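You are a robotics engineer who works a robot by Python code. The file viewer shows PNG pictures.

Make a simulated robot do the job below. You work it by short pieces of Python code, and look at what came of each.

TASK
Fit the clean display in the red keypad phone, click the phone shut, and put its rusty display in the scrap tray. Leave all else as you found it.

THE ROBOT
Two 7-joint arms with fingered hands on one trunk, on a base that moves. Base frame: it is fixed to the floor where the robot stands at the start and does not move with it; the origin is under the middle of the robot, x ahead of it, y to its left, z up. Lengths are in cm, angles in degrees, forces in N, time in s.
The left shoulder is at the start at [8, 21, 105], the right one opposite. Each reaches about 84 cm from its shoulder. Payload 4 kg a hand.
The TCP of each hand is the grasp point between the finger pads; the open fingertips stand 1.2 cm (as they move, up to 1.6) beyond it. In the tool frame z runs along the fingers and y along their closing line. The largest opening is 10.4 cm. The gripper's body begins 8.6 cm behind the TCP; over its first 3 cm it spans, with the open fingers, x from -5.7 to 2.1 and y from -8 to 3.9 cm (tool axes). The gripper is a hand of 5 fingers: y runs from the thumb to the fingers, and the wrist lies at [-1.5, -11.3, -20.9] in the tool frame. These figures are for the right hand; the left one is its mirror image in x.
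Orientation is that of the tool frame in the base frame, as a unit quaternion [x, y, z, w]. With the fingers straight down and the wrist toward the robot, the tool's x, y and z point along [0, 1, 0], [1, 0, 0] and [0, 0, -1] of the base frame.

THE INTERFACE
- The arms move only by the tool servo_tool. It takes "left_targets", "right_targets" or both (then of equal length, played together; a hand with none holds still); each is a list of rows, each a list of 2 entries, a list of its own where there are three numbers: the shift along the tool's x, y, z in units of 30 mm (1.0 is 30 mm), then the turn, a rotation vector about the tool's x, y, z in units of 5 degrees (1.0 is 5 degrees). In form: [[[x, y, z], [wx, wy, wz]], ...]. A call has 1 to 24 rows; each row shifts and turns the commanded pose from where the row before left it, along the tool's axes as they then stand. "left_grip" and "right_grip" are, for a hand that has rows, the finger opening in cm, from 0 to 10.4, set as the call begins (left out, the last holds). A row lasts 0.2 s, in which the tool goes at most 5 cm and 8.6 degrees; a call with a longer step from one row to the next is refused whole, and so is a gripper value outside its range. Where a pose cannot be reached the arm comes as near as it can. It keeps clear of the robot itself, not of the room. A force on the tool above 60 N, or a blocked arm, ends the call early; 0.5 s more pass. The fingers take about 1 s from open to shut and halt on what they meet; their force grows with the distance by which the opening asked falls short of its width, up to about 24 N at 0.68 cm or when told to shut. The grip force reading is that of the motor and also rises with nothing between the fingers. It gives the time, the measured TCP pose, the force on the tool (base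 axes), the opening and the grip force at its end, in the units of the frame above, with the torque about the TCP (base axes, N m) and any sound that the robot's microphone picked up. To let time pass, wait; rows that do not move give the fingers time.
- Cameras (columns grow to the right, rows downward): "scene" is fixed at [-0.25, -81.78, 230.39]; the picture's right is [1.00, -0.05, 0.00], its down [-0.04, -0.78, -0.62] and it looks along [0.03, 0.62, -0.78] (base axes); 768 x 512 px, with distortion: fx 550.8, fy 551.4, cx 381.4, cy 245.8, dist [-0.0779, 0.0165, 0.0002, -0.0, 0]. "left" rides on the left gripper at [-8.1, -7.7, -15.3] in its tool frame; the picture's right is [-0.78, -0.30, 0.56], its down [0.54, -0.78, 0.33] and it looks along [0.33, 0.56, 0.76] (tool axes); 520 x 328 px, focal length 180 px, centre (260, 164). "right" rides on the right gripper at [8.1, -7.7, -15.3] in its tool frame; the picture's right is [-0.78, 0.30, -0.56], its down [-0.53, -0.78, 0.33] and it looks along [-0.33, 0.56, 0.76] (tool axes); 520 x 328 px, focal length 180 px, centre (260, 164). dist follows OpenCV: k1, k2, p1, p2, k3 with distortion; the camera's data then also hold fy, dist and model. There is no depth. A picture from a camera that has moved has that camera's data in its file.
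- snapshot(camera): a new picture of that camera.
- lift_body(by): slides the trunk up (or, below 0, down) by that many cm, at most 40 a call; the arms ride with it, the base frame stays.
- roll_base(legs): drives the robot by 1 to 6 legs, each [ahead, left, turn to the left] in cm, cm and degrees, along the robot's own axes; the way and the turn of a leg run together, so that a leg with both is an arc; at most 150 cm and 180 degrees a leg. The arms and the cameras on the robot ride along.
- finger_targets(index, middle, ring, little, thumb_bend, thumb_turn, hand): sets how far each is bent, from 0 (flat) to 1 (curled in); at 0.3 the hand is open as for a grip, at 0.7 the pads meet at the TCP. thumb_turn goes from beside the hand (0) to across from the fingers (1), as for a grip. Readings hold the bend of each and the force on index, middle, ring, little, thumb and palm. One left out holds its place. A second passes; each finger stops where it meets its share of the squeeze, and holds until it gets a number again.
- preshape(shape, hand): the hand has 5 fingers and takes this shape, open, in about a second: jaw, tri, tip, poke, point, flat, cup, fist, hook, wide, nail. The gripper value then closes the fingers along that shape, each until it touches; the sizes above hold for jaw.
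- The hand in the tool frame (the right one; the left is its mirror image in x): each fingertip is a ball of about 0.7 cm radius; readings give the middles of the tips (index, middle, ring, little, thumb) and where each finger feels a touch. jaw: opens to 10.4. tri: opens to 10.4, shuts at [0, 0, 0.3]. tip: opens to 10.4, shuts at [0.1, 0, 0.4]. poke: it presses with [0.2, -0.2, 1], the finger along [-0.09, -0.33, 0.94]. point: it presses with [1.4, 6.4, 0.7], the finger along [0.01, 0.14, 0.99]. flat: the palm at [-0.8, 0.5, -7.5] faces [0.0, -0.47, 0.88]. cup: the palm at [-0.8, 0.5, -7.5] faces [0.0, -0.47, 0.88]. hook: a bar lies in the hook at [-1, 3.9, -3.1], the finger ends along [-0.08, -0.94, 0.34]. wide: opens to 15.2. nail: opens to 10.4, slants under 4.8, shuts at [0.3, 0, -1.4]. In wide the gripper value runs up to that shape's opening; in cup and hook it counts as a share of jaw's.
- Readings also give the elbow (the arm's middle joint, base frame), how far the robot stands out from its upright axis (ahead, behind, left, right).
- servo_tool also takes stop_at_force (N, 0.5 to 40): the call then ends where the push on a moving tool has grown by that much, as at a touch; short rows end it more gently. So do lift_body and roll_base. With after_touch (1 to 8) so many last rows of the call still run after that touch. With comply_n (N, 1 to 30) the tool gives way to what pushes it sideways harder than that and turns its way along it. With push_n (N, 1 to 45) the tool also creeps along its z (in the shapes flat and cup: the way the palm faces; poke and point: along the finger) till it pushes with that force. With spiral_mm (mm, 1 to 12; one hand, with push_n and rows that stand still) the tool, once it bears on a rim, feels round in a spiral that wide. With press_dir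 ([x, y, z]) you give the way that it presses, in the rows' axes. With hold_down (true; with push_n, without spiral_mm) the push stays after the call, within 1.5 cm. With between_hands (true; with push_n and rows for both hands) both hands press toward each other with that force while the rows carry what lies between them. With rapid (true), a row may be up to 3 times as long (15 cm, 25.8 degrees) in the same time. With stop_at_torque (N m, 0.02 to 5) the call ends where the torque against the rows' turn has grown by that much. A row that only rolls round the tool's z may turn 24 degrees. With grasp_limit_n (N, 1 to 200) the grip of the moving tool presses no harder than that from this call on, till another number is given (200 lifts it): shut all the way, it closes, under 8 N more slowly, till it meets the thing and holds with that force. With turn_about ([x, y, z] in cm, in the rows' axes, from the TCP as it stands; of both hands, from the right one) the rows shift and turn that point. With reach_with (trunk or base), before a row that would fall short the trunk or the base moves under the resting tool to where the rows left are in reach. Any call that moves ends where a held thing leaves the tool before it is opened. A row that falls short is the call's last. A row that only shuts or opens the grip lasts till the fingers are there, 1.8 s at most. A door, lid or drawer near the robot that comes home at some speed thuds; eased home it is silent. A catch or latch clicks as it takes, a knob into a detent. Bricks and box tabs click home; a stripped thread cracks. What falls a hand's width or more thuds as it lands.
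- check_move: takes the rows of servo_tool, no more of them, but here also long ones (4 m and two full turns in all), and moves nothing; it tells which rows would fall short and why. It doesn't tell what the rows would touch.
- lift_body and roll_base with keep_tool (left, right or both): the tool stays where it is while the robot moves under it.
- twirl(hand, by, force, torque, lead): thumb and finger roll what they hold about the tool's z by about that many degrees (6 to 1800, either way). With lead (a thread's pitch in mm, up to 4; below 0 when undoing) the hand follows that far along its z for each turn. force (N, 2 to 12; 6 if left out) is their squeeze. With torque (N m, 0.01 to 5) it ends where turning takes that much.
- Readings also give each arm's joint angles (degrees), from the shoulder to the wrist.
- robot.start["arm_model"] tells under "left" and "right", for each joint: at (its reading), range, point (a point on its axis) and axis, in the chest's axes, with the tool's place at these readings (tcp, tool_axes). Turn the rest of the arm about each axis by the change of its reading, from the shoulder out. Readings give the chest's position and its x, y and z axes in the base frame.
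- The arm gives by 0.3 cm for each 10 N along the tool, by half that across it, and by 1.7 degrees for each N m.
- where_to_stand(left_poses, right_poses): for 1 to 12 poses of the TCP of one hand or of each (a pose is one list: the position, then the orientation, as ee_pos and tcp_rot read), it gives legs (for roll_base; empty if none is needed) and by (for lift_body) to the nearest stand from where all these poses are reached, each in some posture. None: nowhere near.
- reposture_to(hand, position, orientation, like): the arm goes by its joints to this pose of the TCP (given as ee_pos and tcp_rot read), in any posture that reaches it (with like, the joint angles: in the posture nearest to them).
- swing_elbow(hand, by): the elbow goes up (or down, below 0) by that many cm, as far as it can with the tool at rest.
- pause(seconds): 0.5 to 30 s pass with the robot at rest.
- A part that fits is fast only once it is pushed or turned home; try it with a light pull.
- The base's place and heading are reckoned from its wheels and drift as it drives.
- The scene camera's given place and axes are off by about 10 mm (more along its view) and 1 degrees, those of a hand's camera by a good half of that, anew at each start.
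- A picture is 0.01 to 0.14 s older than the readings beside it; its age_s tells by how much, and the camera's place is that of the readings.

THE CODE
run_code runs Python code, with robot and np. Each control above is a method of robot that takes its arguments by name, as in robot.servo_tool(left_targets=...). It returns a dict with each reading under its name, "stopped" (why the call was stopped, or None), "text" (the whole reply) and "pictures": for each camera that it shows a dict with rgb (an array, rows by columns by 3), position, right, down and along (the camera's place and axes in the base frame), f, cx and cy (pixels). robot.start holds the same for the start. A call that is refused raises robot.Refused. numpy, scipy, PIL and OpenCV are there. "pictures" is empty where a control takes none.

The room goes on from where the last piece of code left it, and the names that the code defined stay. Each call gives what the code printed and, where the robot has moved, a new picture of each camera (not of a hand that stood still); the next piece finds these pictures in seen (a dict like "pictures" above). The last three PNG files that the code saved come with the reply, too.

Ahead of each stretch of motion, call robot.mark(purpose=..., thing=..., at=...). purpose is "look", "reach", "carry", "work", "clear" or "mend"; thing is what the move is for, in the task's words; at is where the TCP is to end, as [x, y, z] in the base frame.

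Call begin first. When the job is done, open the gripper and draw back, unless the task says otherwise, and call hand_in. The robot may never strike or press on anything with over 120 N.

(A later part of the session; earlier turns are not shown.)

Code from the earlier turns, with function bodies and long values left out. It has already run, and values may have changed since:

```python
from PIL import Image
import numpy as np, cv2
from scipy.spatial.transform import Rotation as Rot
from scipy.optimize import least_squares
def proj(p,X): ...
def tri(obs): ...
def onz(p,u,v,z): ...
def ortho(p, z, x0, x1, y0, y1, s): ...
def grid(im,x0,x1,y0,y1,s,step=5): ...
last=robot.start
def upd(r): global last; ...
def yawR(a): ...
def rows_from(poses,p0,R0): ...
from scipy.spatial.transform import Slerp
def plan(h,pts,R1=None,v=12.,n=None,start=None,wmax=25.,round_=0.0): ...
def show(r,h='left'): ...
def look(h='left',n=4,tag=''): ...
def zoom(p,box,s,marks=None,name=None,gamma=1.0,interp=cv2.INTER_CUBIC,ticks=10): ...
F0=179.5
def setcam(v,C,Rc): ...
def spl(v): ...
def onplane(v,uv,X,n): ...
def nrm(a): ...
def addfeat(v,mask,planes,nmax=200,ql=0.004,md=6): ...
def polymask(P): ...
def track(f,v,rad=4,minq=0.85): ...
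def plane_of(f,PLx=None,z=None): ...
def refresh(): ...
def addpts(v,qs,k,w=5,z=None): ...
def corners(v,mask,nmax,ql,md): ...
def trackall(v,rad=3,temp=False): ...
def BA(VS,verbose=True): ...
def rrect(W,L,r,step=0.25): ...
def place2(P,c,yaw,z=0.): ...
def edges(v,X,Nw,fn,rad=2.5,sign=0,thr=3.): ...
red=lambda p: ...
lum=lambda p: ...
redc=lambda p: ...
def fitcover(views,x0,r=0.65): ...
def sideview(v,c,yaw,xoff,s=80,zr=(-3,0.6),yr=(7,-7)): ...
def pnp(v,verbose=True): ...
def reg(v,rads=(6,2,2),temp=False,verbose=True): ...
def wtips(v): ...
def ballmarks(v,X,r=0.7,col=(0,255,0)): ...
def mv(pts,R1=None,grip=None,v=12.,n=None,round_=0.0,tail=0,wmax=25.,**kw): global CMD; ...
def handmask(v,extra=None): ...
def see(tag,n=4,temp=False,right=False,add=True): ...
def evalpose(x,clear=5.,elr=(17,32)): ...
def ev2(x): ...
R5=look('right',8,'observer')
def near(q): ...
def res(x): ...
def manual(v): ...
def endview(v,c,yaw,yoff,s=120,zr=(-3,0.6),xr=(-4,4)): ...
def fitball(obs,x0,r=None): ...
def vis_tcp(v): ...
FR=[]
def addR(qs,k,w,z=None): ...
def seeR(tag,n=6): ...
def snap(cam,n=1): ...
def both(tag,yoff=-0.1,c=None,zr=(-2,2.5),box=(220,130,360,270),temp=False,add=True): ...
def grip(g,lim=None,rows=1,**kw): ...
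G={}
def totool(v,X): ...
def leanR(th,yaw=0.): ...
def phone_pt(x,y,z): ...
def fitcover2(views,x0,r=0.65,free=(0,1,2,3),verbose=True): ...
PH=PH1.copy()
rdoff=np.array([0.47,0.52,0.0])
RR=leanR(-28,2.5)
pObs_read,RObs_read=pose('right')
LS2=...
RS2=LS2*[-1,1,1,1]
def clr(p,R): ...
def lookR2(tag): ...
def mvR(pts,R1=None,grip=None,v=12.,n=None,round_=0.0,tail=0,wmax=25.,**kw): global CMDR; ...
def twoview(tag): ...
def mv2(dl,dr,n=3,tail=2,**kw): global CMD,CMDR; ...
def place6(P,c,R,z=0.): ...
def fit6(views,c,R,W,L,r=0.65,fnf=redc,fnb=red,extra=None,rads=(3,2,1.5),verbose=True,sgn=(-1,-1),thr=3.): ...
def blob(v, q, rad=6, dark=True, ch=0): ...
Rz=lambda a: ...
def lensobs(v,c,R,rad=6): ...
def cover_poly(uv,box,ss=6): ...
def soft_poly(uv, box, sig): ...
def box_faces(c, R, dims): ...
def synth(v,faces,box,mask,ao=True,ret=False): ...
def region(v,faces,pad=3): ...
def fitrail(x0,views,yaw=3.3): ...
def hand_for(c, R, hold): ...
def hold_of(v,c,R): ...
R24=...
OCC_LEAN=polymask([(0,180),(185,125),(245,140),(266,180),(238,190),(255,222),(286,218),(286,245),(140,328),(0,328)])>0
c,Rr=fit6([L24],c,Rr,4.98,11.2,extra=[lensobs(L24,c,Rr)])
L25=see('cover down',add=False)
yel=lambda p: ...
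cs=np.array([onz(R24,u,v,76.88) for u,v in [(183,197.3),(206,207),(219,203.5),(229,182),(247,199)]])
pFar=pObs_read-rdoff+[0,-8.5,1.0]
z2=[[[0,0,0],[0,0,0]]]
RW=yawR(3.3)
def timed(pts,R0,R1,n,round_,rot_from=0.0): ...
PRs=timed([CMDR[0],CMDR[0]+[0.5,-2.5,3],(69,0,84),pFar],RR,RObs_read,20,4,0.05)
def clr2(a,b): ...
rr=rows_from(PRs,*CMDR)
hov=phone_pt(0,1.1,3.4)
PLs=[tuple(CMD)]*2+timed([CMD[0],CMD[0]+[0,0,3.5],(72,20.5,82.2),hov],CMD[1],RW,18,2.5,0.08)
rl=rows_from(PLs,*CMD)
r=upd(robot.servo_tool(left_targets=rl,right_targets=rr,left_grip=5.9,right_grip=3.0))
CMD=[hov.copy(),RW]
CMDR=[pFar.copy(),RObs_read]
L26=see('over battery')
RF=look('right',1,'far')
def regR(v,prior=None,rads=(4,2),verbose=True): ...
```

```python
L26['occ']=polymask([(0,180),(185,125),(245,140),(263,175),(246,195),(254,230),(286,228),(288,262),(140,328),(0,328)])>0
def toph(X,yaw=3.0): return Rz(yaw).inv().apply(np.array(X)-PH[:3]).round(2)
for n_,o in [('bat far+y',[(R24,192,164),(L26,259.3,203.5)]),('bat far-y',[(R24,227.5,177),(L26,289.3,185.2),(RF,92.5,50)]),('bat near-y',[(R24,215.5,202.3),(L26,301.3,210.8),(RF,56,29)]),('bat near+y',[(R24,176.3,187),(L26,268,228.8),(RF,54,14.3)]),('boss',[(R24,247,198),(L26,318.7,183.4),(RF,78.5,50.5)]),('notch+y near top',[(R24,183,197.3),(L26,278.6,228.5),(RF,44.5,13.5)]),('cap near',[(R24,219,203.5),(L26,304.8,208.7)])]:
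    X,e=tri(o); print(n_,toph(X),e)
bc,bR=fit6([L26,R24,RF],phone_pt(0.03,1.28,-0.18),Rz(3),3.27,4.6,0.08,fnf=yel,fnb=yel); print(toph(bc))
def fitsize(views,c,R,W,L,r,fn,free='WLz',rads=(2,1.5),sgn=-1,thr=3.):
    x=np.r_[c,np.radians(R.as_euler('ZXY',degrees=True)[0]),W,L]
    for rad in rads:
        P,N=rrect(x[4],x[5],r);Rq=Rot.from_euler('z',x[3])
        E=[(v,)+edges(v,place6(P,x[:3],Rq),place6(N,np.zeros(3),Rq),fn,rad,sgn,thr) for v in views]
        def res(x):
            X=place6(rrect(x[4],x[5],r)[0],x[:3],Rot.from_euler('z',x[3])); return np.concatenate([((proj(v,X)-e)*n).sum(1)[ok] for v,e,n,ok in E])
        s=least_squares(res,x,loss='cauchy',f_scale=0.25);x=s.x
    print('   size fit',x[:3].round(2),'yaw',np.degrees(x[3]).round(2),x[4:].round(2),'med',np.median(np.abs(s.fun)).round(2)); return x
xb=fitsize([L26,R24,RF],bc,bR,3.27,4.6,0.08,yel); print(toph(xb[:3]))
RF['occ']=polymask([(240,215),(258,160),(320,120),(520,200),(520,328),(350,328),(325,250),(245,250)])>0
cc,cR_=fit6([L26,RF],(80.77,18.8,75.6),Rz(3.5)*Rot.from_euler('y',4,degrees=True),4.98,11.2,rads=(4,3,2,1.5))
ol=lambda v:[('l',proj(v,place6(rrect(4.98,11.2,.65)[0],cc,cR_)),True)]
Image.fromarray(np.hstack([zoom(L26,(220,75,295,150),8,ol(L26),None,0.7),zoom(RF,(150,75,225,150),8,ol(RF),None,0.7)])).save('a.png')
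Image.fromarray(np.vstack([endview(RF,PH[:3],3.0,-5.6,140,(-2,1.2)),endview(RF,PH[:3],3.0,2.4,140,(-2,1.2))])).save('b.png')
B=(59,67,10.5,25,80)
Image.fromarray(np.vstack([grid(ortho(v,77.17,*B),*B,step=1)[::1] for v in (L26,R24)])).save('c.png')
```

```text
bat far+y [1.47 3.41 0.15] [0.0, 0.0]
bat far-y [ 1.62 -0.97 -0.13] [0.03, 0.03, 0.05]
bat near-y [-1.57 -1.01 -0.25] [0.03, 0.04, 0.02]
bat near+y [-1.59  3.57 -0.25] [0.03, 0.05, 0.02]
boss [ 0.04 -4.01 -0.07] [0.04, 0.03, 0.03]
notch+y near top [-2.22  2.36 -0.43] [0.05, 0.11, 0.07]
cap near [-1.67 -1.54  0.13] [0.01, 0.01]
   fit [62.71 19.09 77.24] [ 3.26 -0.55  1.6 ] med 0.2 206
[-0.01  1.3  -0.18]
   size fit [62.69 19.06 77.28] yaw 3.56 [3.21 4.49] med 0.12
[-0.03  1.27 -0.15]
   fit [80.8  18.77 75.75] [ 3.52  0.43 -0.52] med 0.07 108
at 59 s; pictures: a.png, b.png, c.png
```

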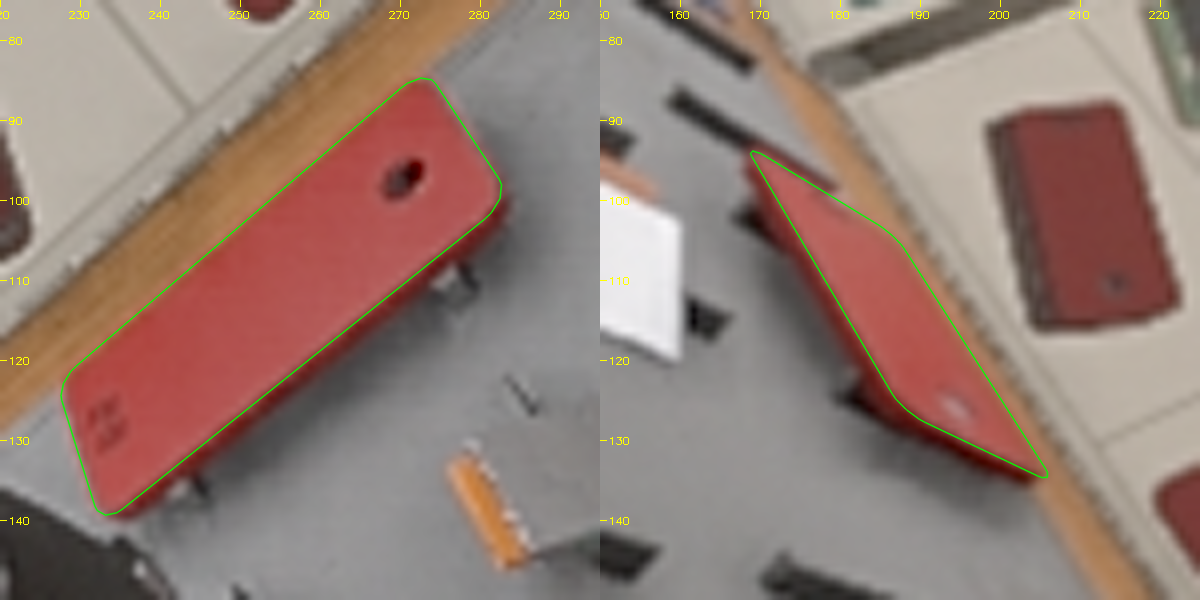

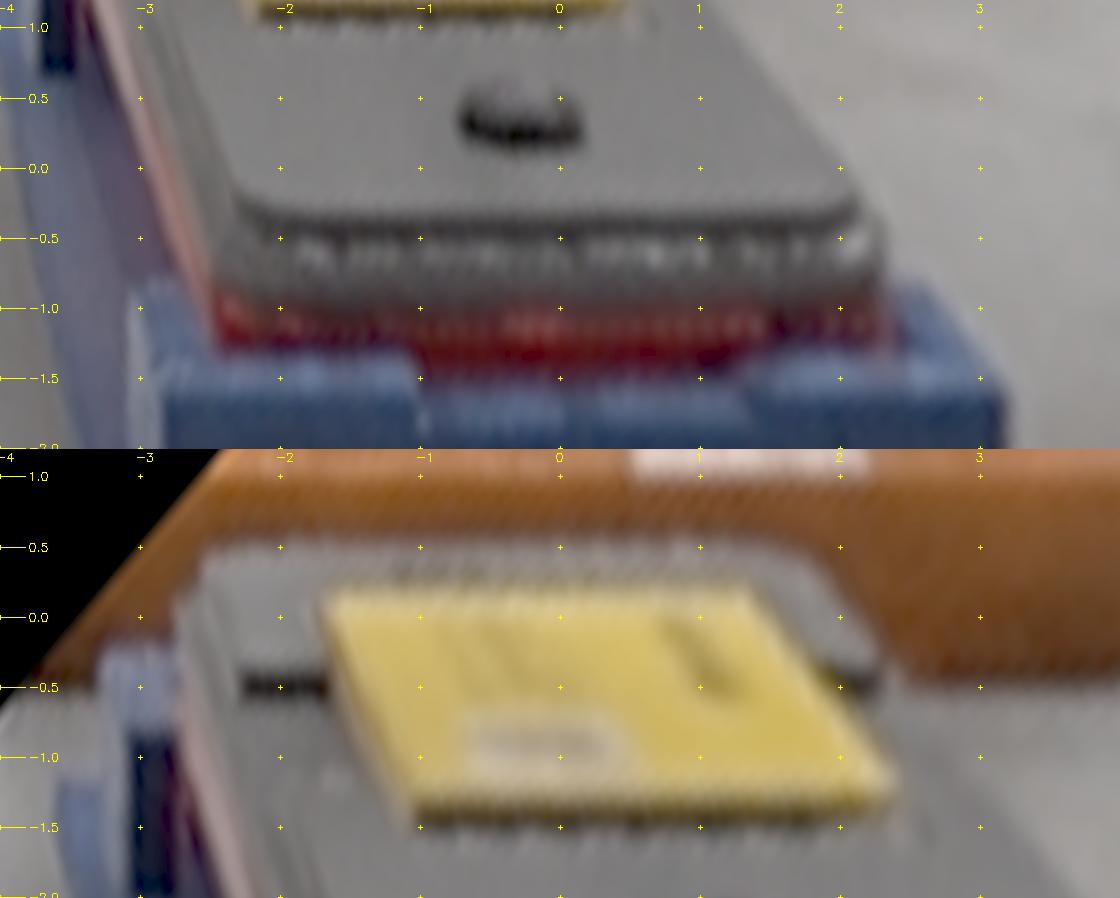

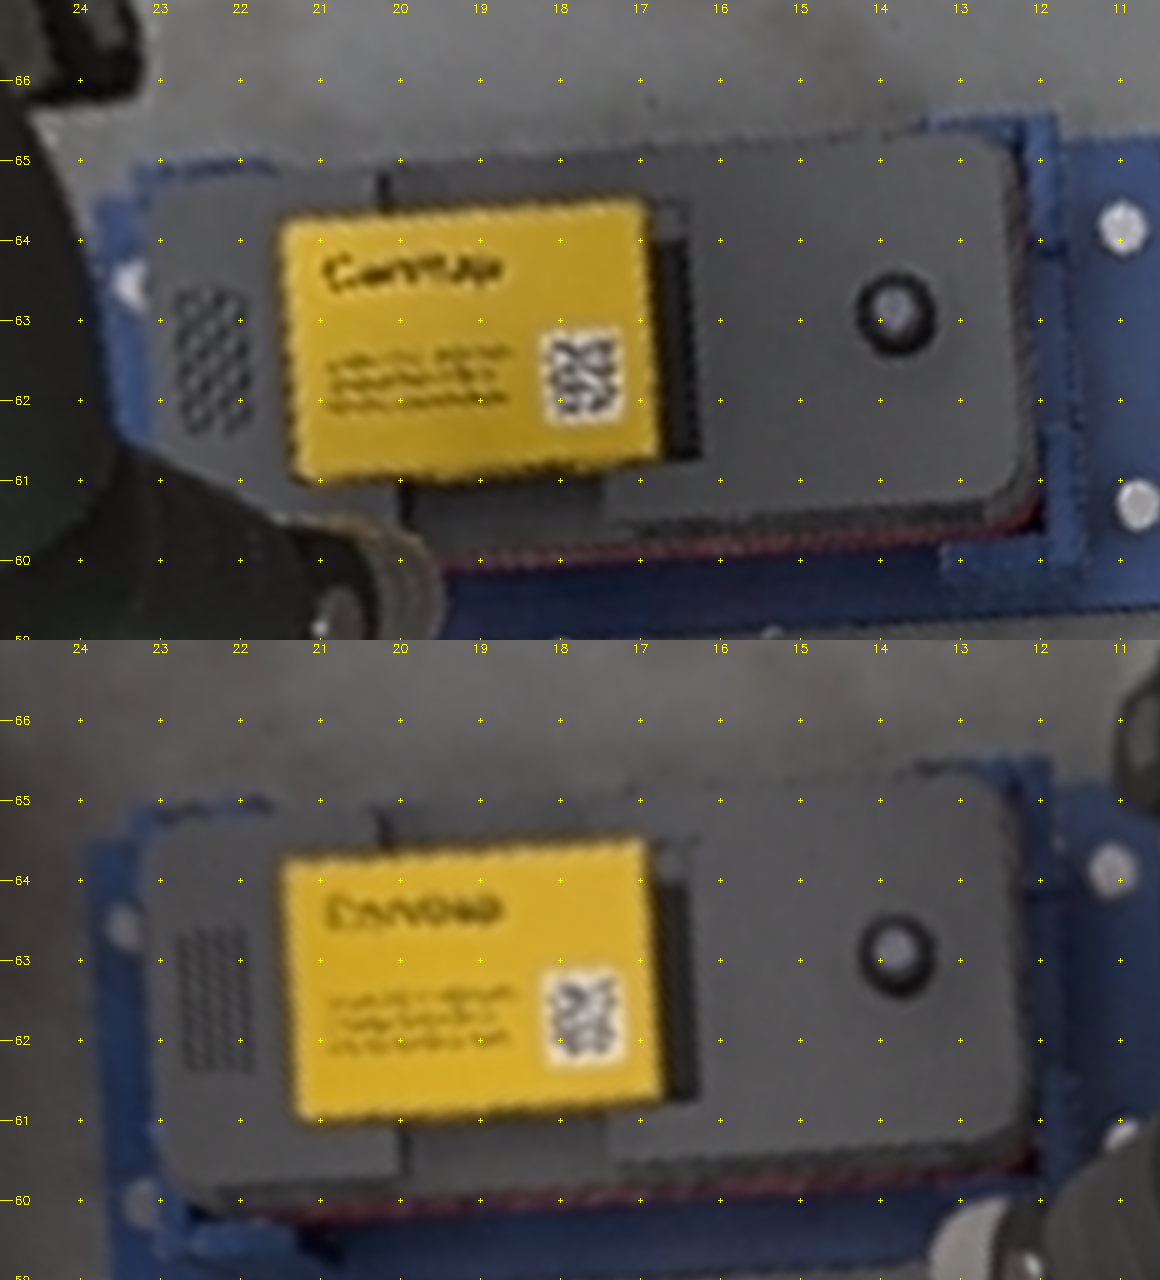

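```python
YAW=3.4; RW=yawR(3.4)
PH=np.array([62.77,17.79,77.43,3.4,4.98,11.2])
TIPMID=np.array([-0.03,-0.02,0.35])
tgt=phone_pt(0,0.7,-0.66)-RW.apply(TIPMID)
robot.mark(purpose='reach',thing='middle frame with the battery',at=list(map(float,tgt.round(2))))
mv([tgt],RW,grip=5.55,v=3.5)
ROBS=RF
def seeR(tag):
    v=look('right',1,tag); v['occ']=ROBS['occ']; regR(v,ROBS,(2,)); return v
def both(tag,yoff=0.7,zr=(-2.2,1.3),box=(220,130,360,270),add=False,rbox=(0,0,140,110),c=None):
    L=see(tag,add=add); R=seeR(tag); w=wtips(L); print('   tips (phone frame)',toph(w[[0,4]],YAW).tolist())
    c=PH[:3] if c is None else c
    zoom(L,box,7,None,'a.png',0.65); zoom(R,rbox,8,None,'b.png',0.6)
    Image.fromarray(endview(R,c,YAW,yoff,130,zr,(-4.5,4.5))).save('c.png')
    return L,R
L27,R27=both('at frame')
```

```text
t 60.8 stop None | pos [63.2  19.02 77.18] rot [0.   0.   3.16] F [0.5, -0.6, -0.2] T [-0.01, -0.01, -0.02] gap 5.5 gf 0.1 ff [0.0, 0.0, 0.0, 0.1, 0.1, 0.1]
   > left joints allow a turn about the tool's z of: [140.0, -130.0]
   cmd [62.75 18.52 77.12] read-cmd [0.45 0.5  0.06] tips [-0.05, 3.38, 0.47] [0.05, -3.57, 0.34]
at frame n 71 med 0.4 C [55.88 10.38 92.28] sd [0.004 0.005 0.008]
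   vis tcp [62.77 18.48 77.14] vis-cmd [ 0.02 -0.04  0.02] rot [-0.05 -0.09  3.18]
   side cam 51 [ 58.65 -14.56  87.  ] 0.89
   tips (phone frame) [[3.42, 0.62, -0.75], [-3.53, 0.75, -0.64]]
at 61 s; pictures: scene, left, a.png, b.png, c.png
```

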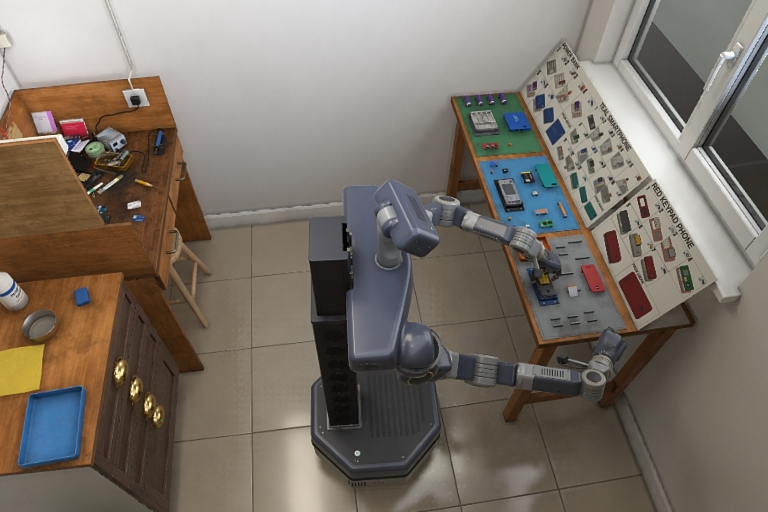

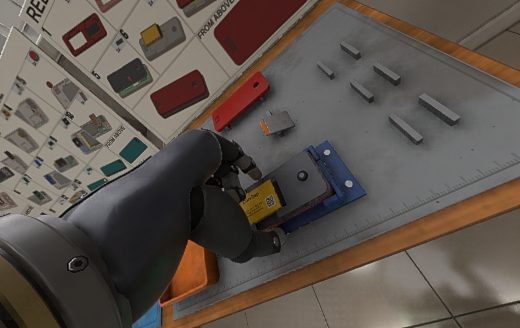

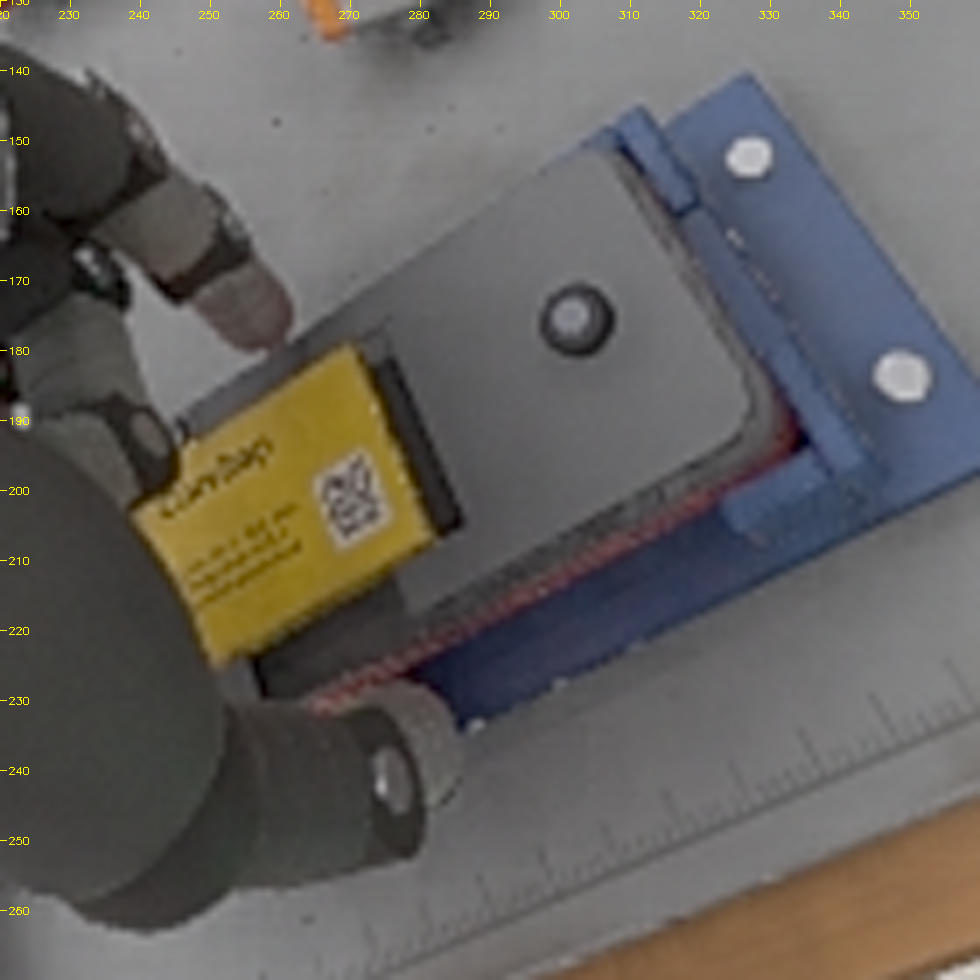

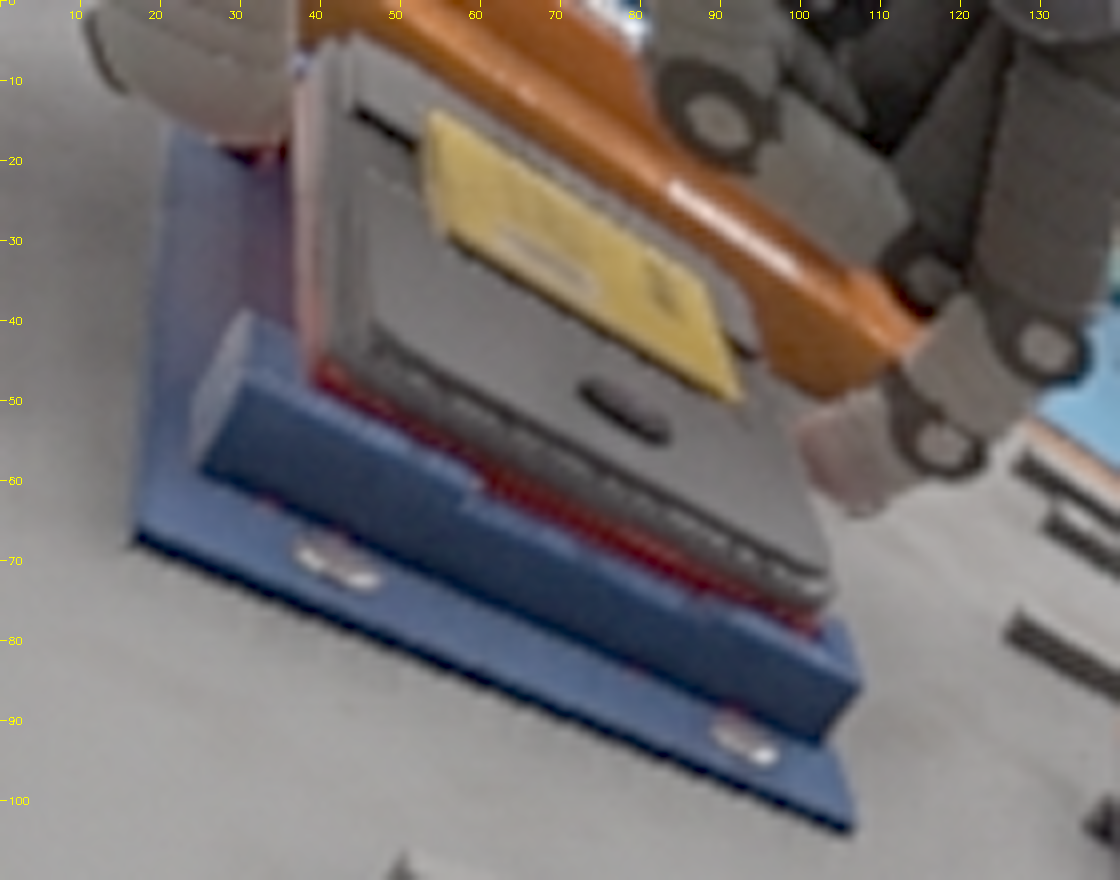

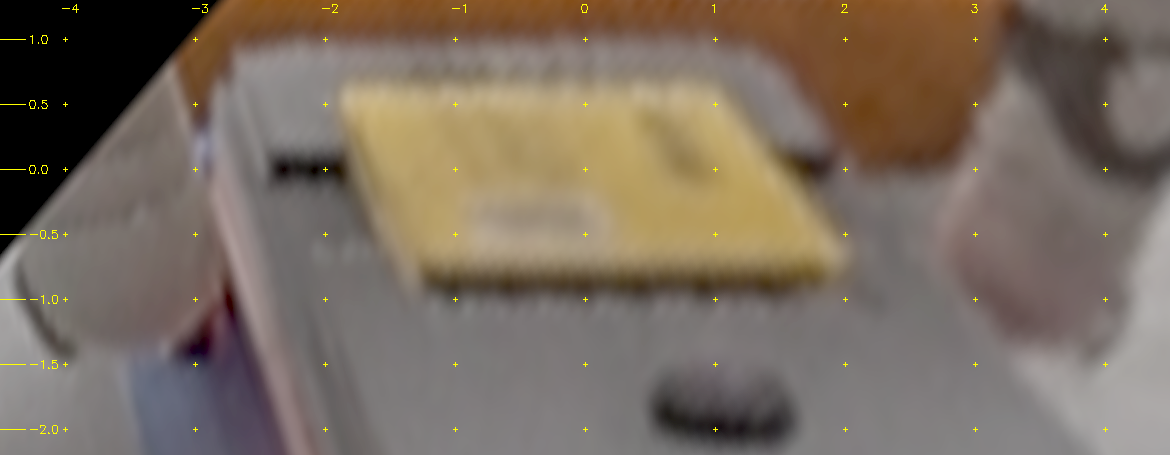

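```python
robot.mark(purpose='work',thing='middle frame with the battery',at=list(map(float,(CMD[0]+[0,0,0.4]).round(2))))
r=grip(0,4); print(r['left_mean force'],r['left_touch'])
L28=see('frame pinched',add=False); G['frame']=dict(cmd=list(CMD),view=L28)
r=mv([CMD[0]+[0,0,0.4]],n=2,tail=2); print(r['left_mean force'],r['left_touch'])
L29,R29=both('frame lift test')
```

```text
t 61.9 stop None | pos [63.23 19.03 77.17] rot [0.   0.   3.16] F [0.6, -0.2, 0.3] T [-0.02, -0.01, 0.01] gap 4.71 gf 4.3 ff [3.9, 0.0, 0.1, 0.1, 3.1, 0.0]
   > left joints allow a turn about the tool's z of: [140.0, -130.0]
   tips [-0.05, 3.0, 0.39] [0.03, -3.09, 0.36]
[0.26, -0.01, -0.05] [[-0.02, 2.53, 0.39], None, None, None, [-0.05, -2.48, 0.26]]
frame pinched n 72 med 0.4 C [55.91 10.38 92.26] sd [0.004 0.005 0.008]
   vis tcp [62.8  18.49 77.12] vis-cmd [ 0.05 -0.03 -0.  ] rot [-0.04 -0.09  3.21]
t 62.9 stop None | pos [63.25 19.01 77.65] rot [0.   0.   3.16] F [1.6, 0.4, 1.3] T [0.02, 0.0, 0.01] gap 4.54 gf 3.9 ff [3.2, 0.0, 0.0, 0.0, 1.8, 0.0]
   > left joints allow a turn about the tool's z of: [140.0, -130.0]
   cmd [62.75 18.52 77.52] read-cmd [0.5  0.49 0.13] tips [0.06, 2.89, 0.25] [0.01, -2.85, 0.21]
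[1.13, 0.34, 1.14] [[-0.04, 2.45, 0.46], None, None, None, [0.07, -2.58, 0.83]]
frame lift test n 75 med 0.44 C [55.93 10.42 92.68] sd [0.004 0.004 0.008]
   vis tcp [62.81 18.52 77.54] vis-cmd [0.07 0.   0.02] rot [-0.05 -0.09  3.22]
   side cam 49 [ 58.66 -14.59  87.01] 0.77
   tips (phone frame) [[2.98, 0.78, -0.14], [-2.76, 0.75, -0.1]]
at 63 s; pictures: scene, left, a.png, b.png, c.png
```

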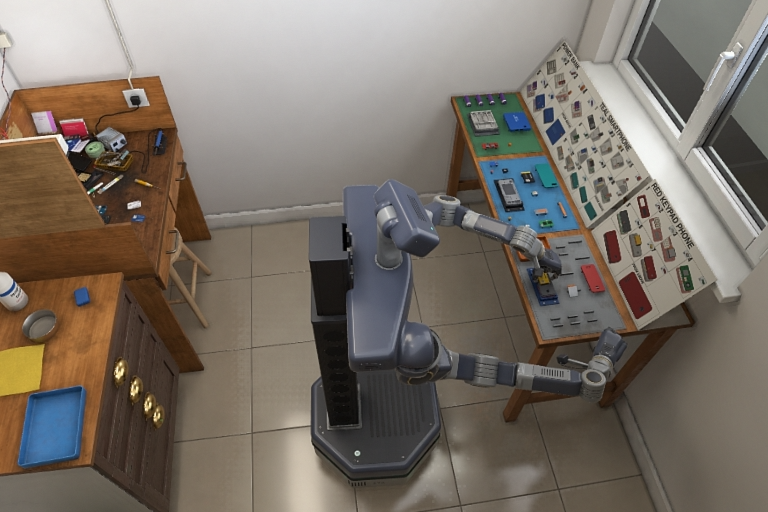

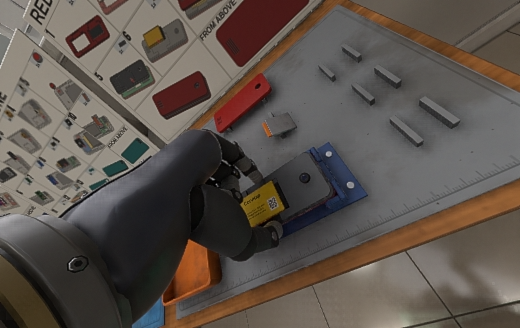

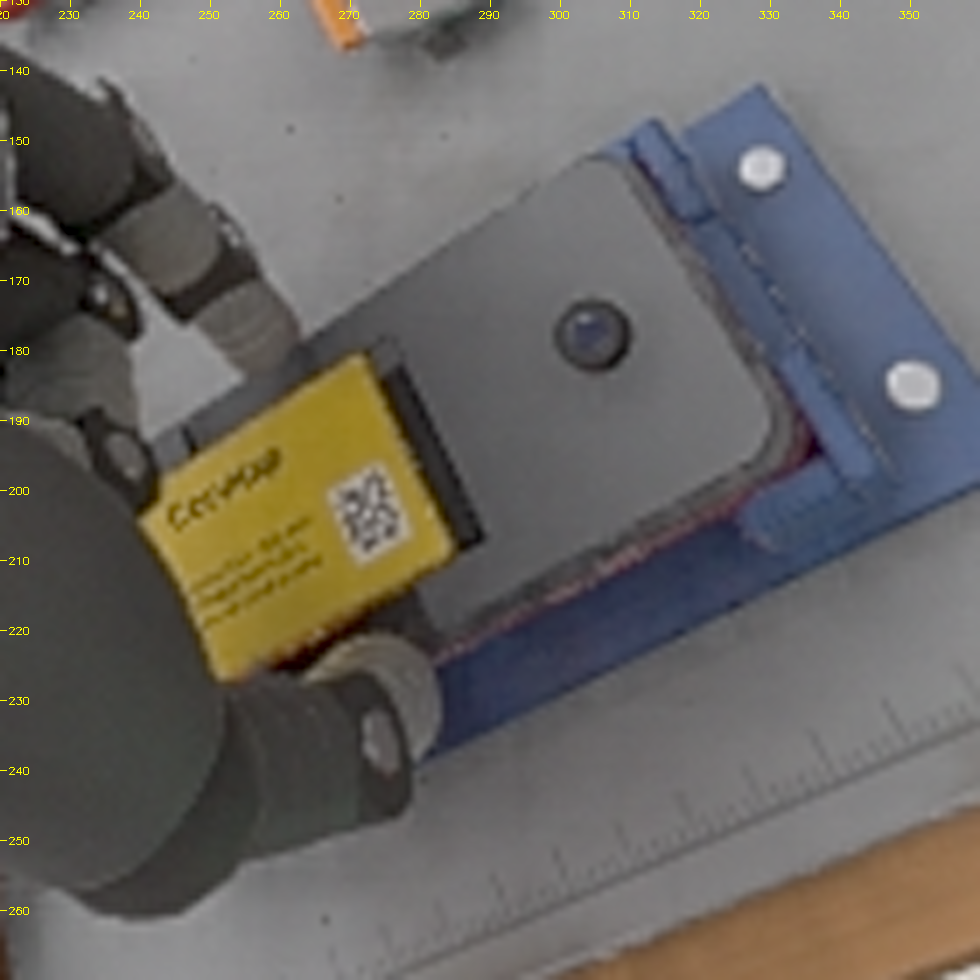

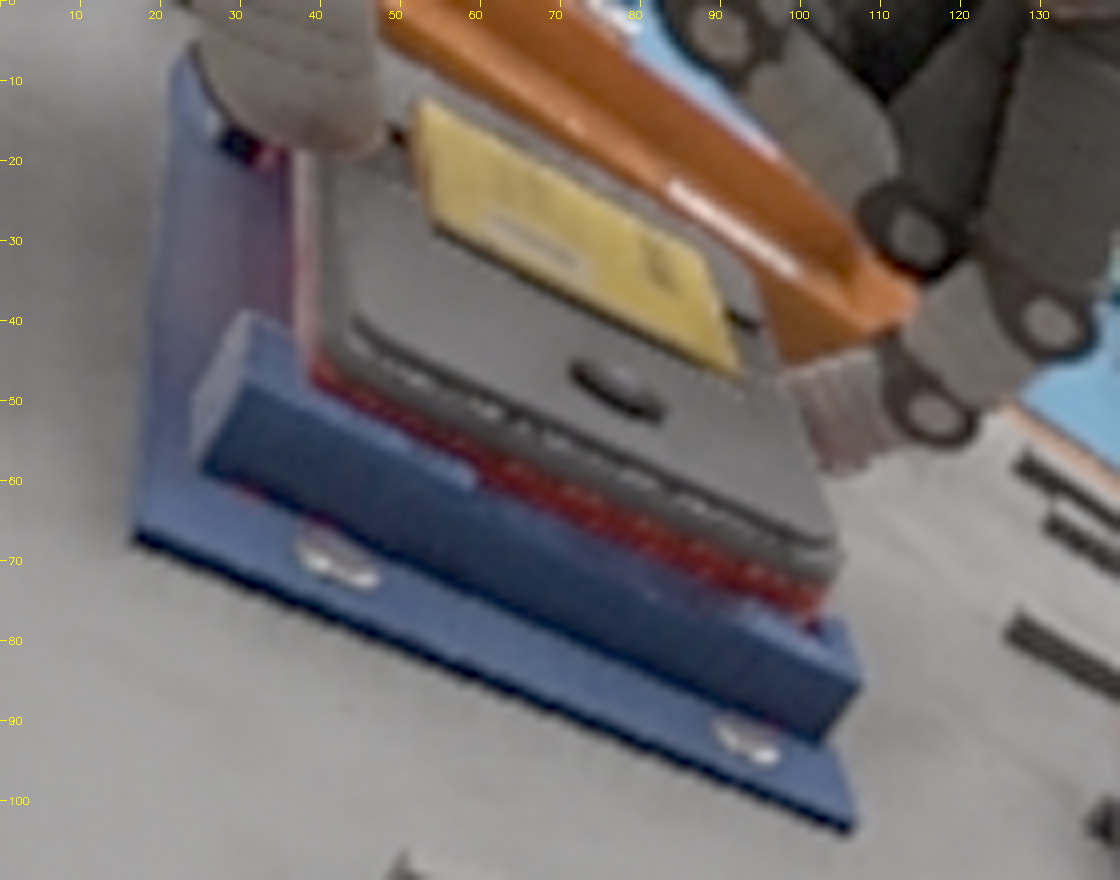

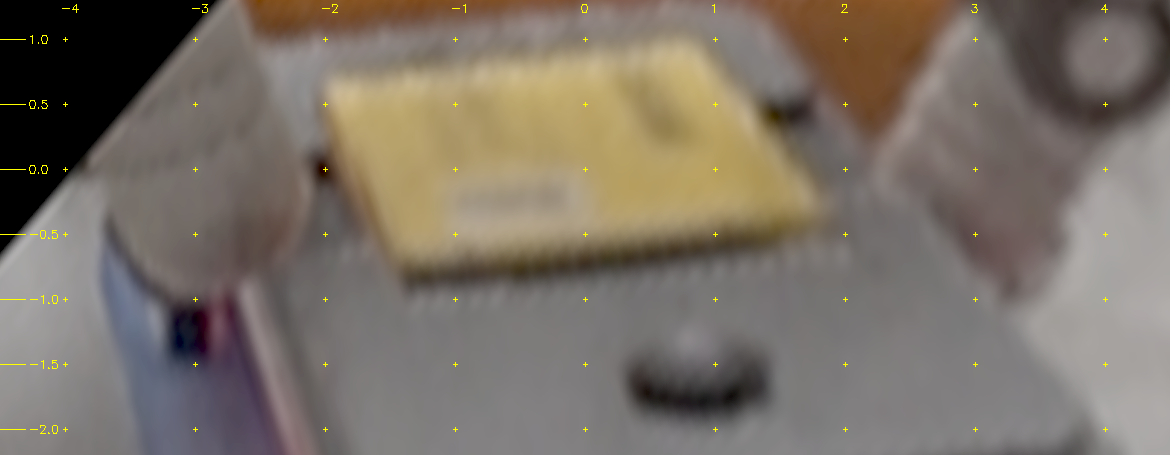

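```python
RL=leanR(35,-1.0)
TIPMID=np.array([-0.03,-0.02,0.35])
tgt=phone_pt(0,-0.95,-0.72)-RL.apply(TIPMID)
robot.mark(purpose='mend',thing='middle frame of the red keypad phone',at=list(map(float,tgt.round(2))))
p0=CMD[0]+[0,0,-0.15]
poses=[(p0,CMD[1]),(p0,CMD[1])]+timed([p0,(p0+tgt)/2+[0,0,0.35],tgt+[0,0,0.15]],CMD[1],RL,8,0.6)
r=upd(robot.servo_tool(left_targets=rows_from(poses,*CMD),left_grip=5.9,stop_at_force=6)); show(r); CMD=[tgt+[0,0,0.15],RL]
L30,R30=both('frame lean',yoff=-0.95,zr=(-2.2,3))
```

```text
t 65.3 stop None | pos [63.29 17.68 77.15] rot [-34.97  -0.58   2.22] F [-0.4, 0.1, 0.9] T [-0.06, -0.02, -0.04] gap 5.76 gf 0.1 ff [0.1, 0.1, 0.0, 0.1, 0.0, 0.0]
   > left joints allow a turn about the tool's z of: [110.0, -150.0]
frame lean n 56 med 0.63 C [55.59 19.18 94.04] sd [0.009 0.011 0.015]
   vis tcp [62.8  17.12 77.12] vis-cmd [-0.04  0.05 -0.01] rot [-34.91  -0.08   2.32]
   side cam 49 [ 58.65 -14.56  87.01] 0.83
   tips (phone frame) [[3.74, -1.0, -0.63], [-3.77, -0.7, -0.47]]
at 65 s; pictures: scene, left, a.png, b.png, c.png
```

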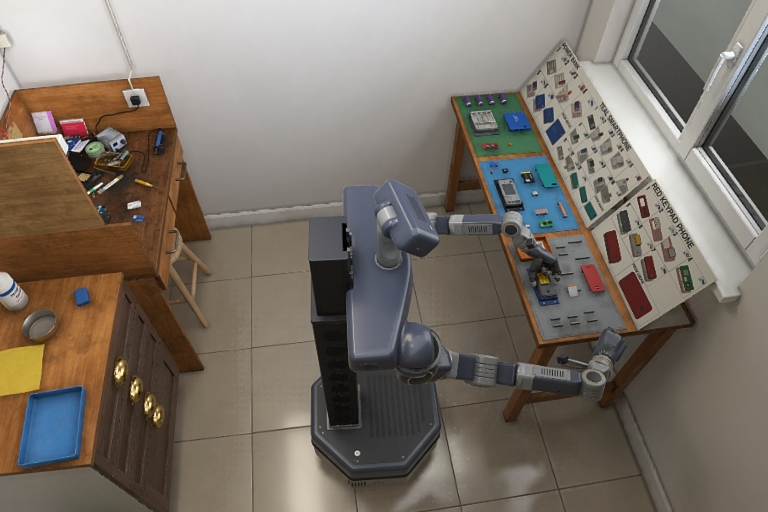

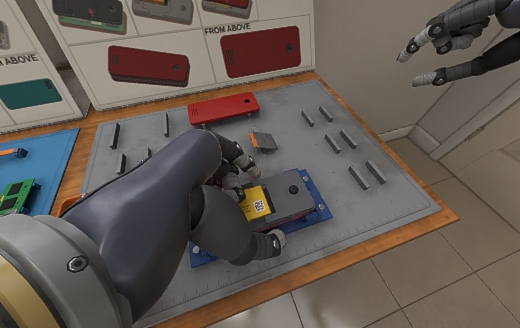

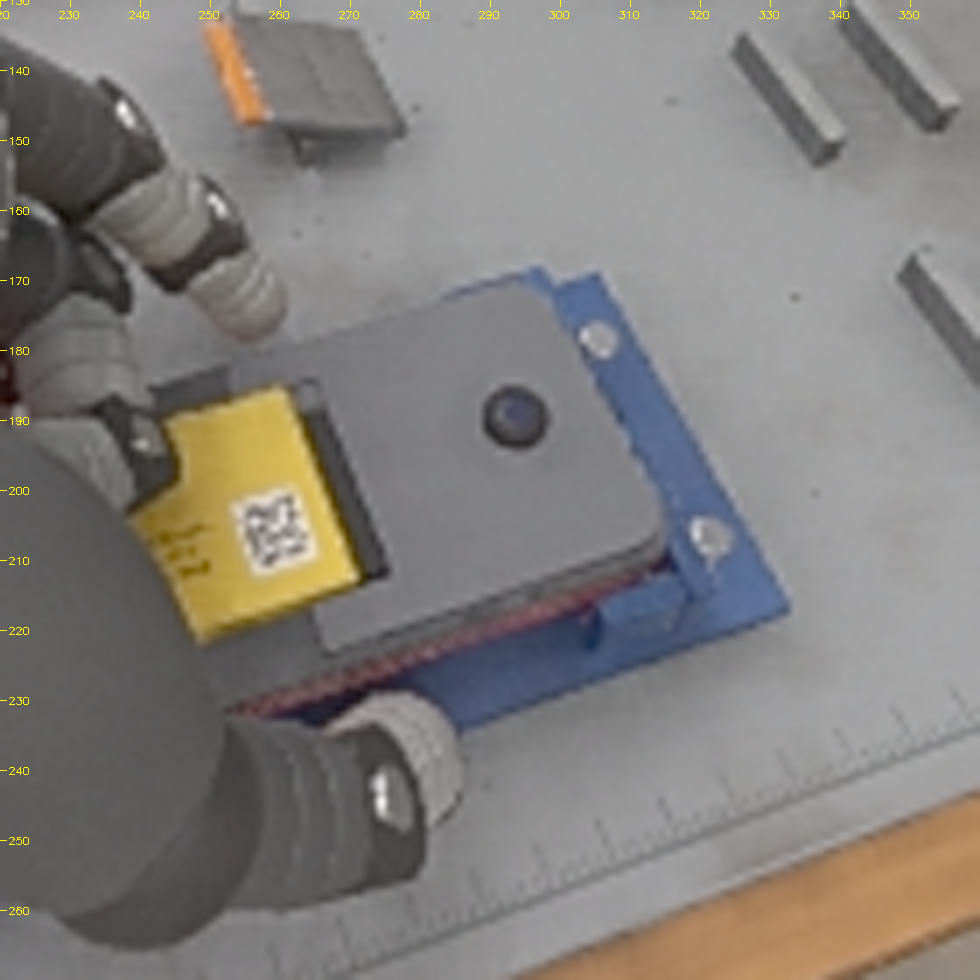

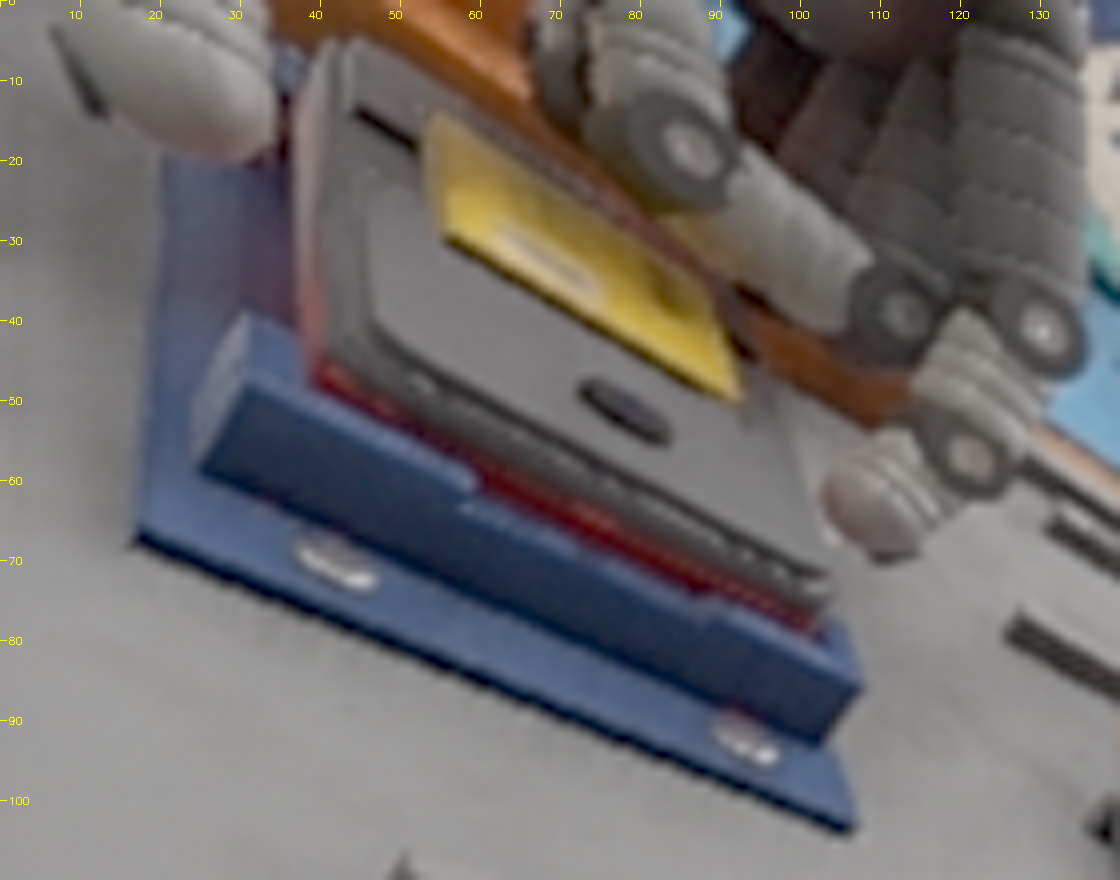

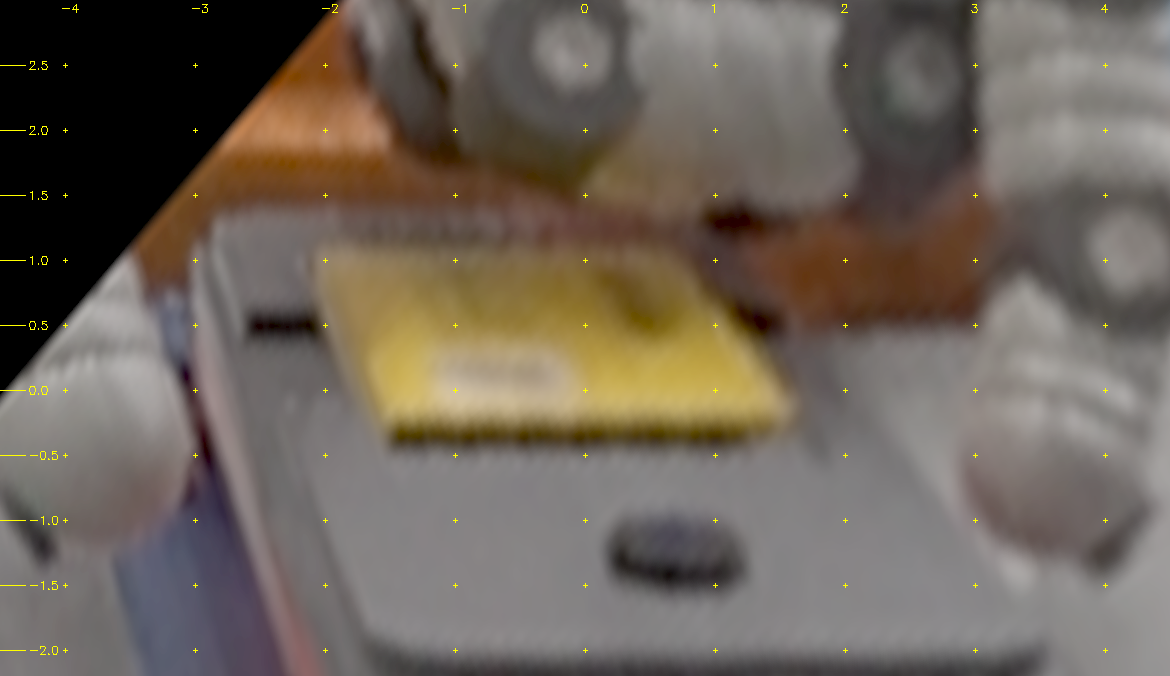

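```python
RL=Rot.from_euler('y',-1.0,degrees=True)*leanR(33.5,-1.0)
tgt=phone_pt(0,-0.95,-0.76)-RL.apply(TIPMID)
robot.mark(purpose='reach',thing='middle frame of the red keypad phone',at=list(map(float,tgt.round(2))))
mv([tgt],RL,n=2)
r=grip(0,10); print(r['left_mean force'],r['left_touch'])
L31,R31=both('frame lean pinch',yoff=-0.95,zr=(-2.2,3))
```

```text
t 66.0 stop None | pos [63.28 17.74 76.99] rot [-33.46  -1.4    1.97] F [-0.6, 0.5, 0.0] T [0.01, 0.01, 0.03] gap 5.76 gf 0.1 ff [0.0, 0.1, 0.0, 0.1, 0.0, 0.0]
   > left joints allow a turn about the tool's z of: [110.0, -150.0]
   cmd [62.83 17.06 76.95] read-cmd [0.45 0.68 0.04] tips [-0.04, 3.76, 0.37] [0.03, -3.75, 0.22]
t 67.1 stop None | pos [63.31 17.77 76.97] rot [-33.46  -1.4    1.97] F [0.6, 0.2, -0.2] T [0.02, -0.03, 0.03] gap 4.71 gf 10.1 ff [6.6, 0.0, 0.1, 0.0, 6.0, 0.0]
   > left joints allow a turn about the tool's z of: [110.0, -150.0]
   tips [-0.04, 3.0, 0.38] [0.02, -2.89, 0.19]
[0.18, -0.25, -0.16] [[-0.04, 2.62, 0.42], None, None, None, [-0.05, -2.31, 0.14]]
frame lean pinch n 54 med 0.48 C [55.34 18.75 93.76] sd [0.008 0.01  0.015]
   vis tcp [62.83 17.08 76.92] vis-cmd [-0.01  0.02 -0.02] rot [-33.6   -1.     1.98]
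   side cam 50 [ 58.66 -14.56  87.01] 0.82
   tips (phone frame) [[3.01, -1.02, -0.78], [-2.88, -0.74, -0.7]]
at 67 s; pictures: scene, left, a.png, b.png, c.png
```

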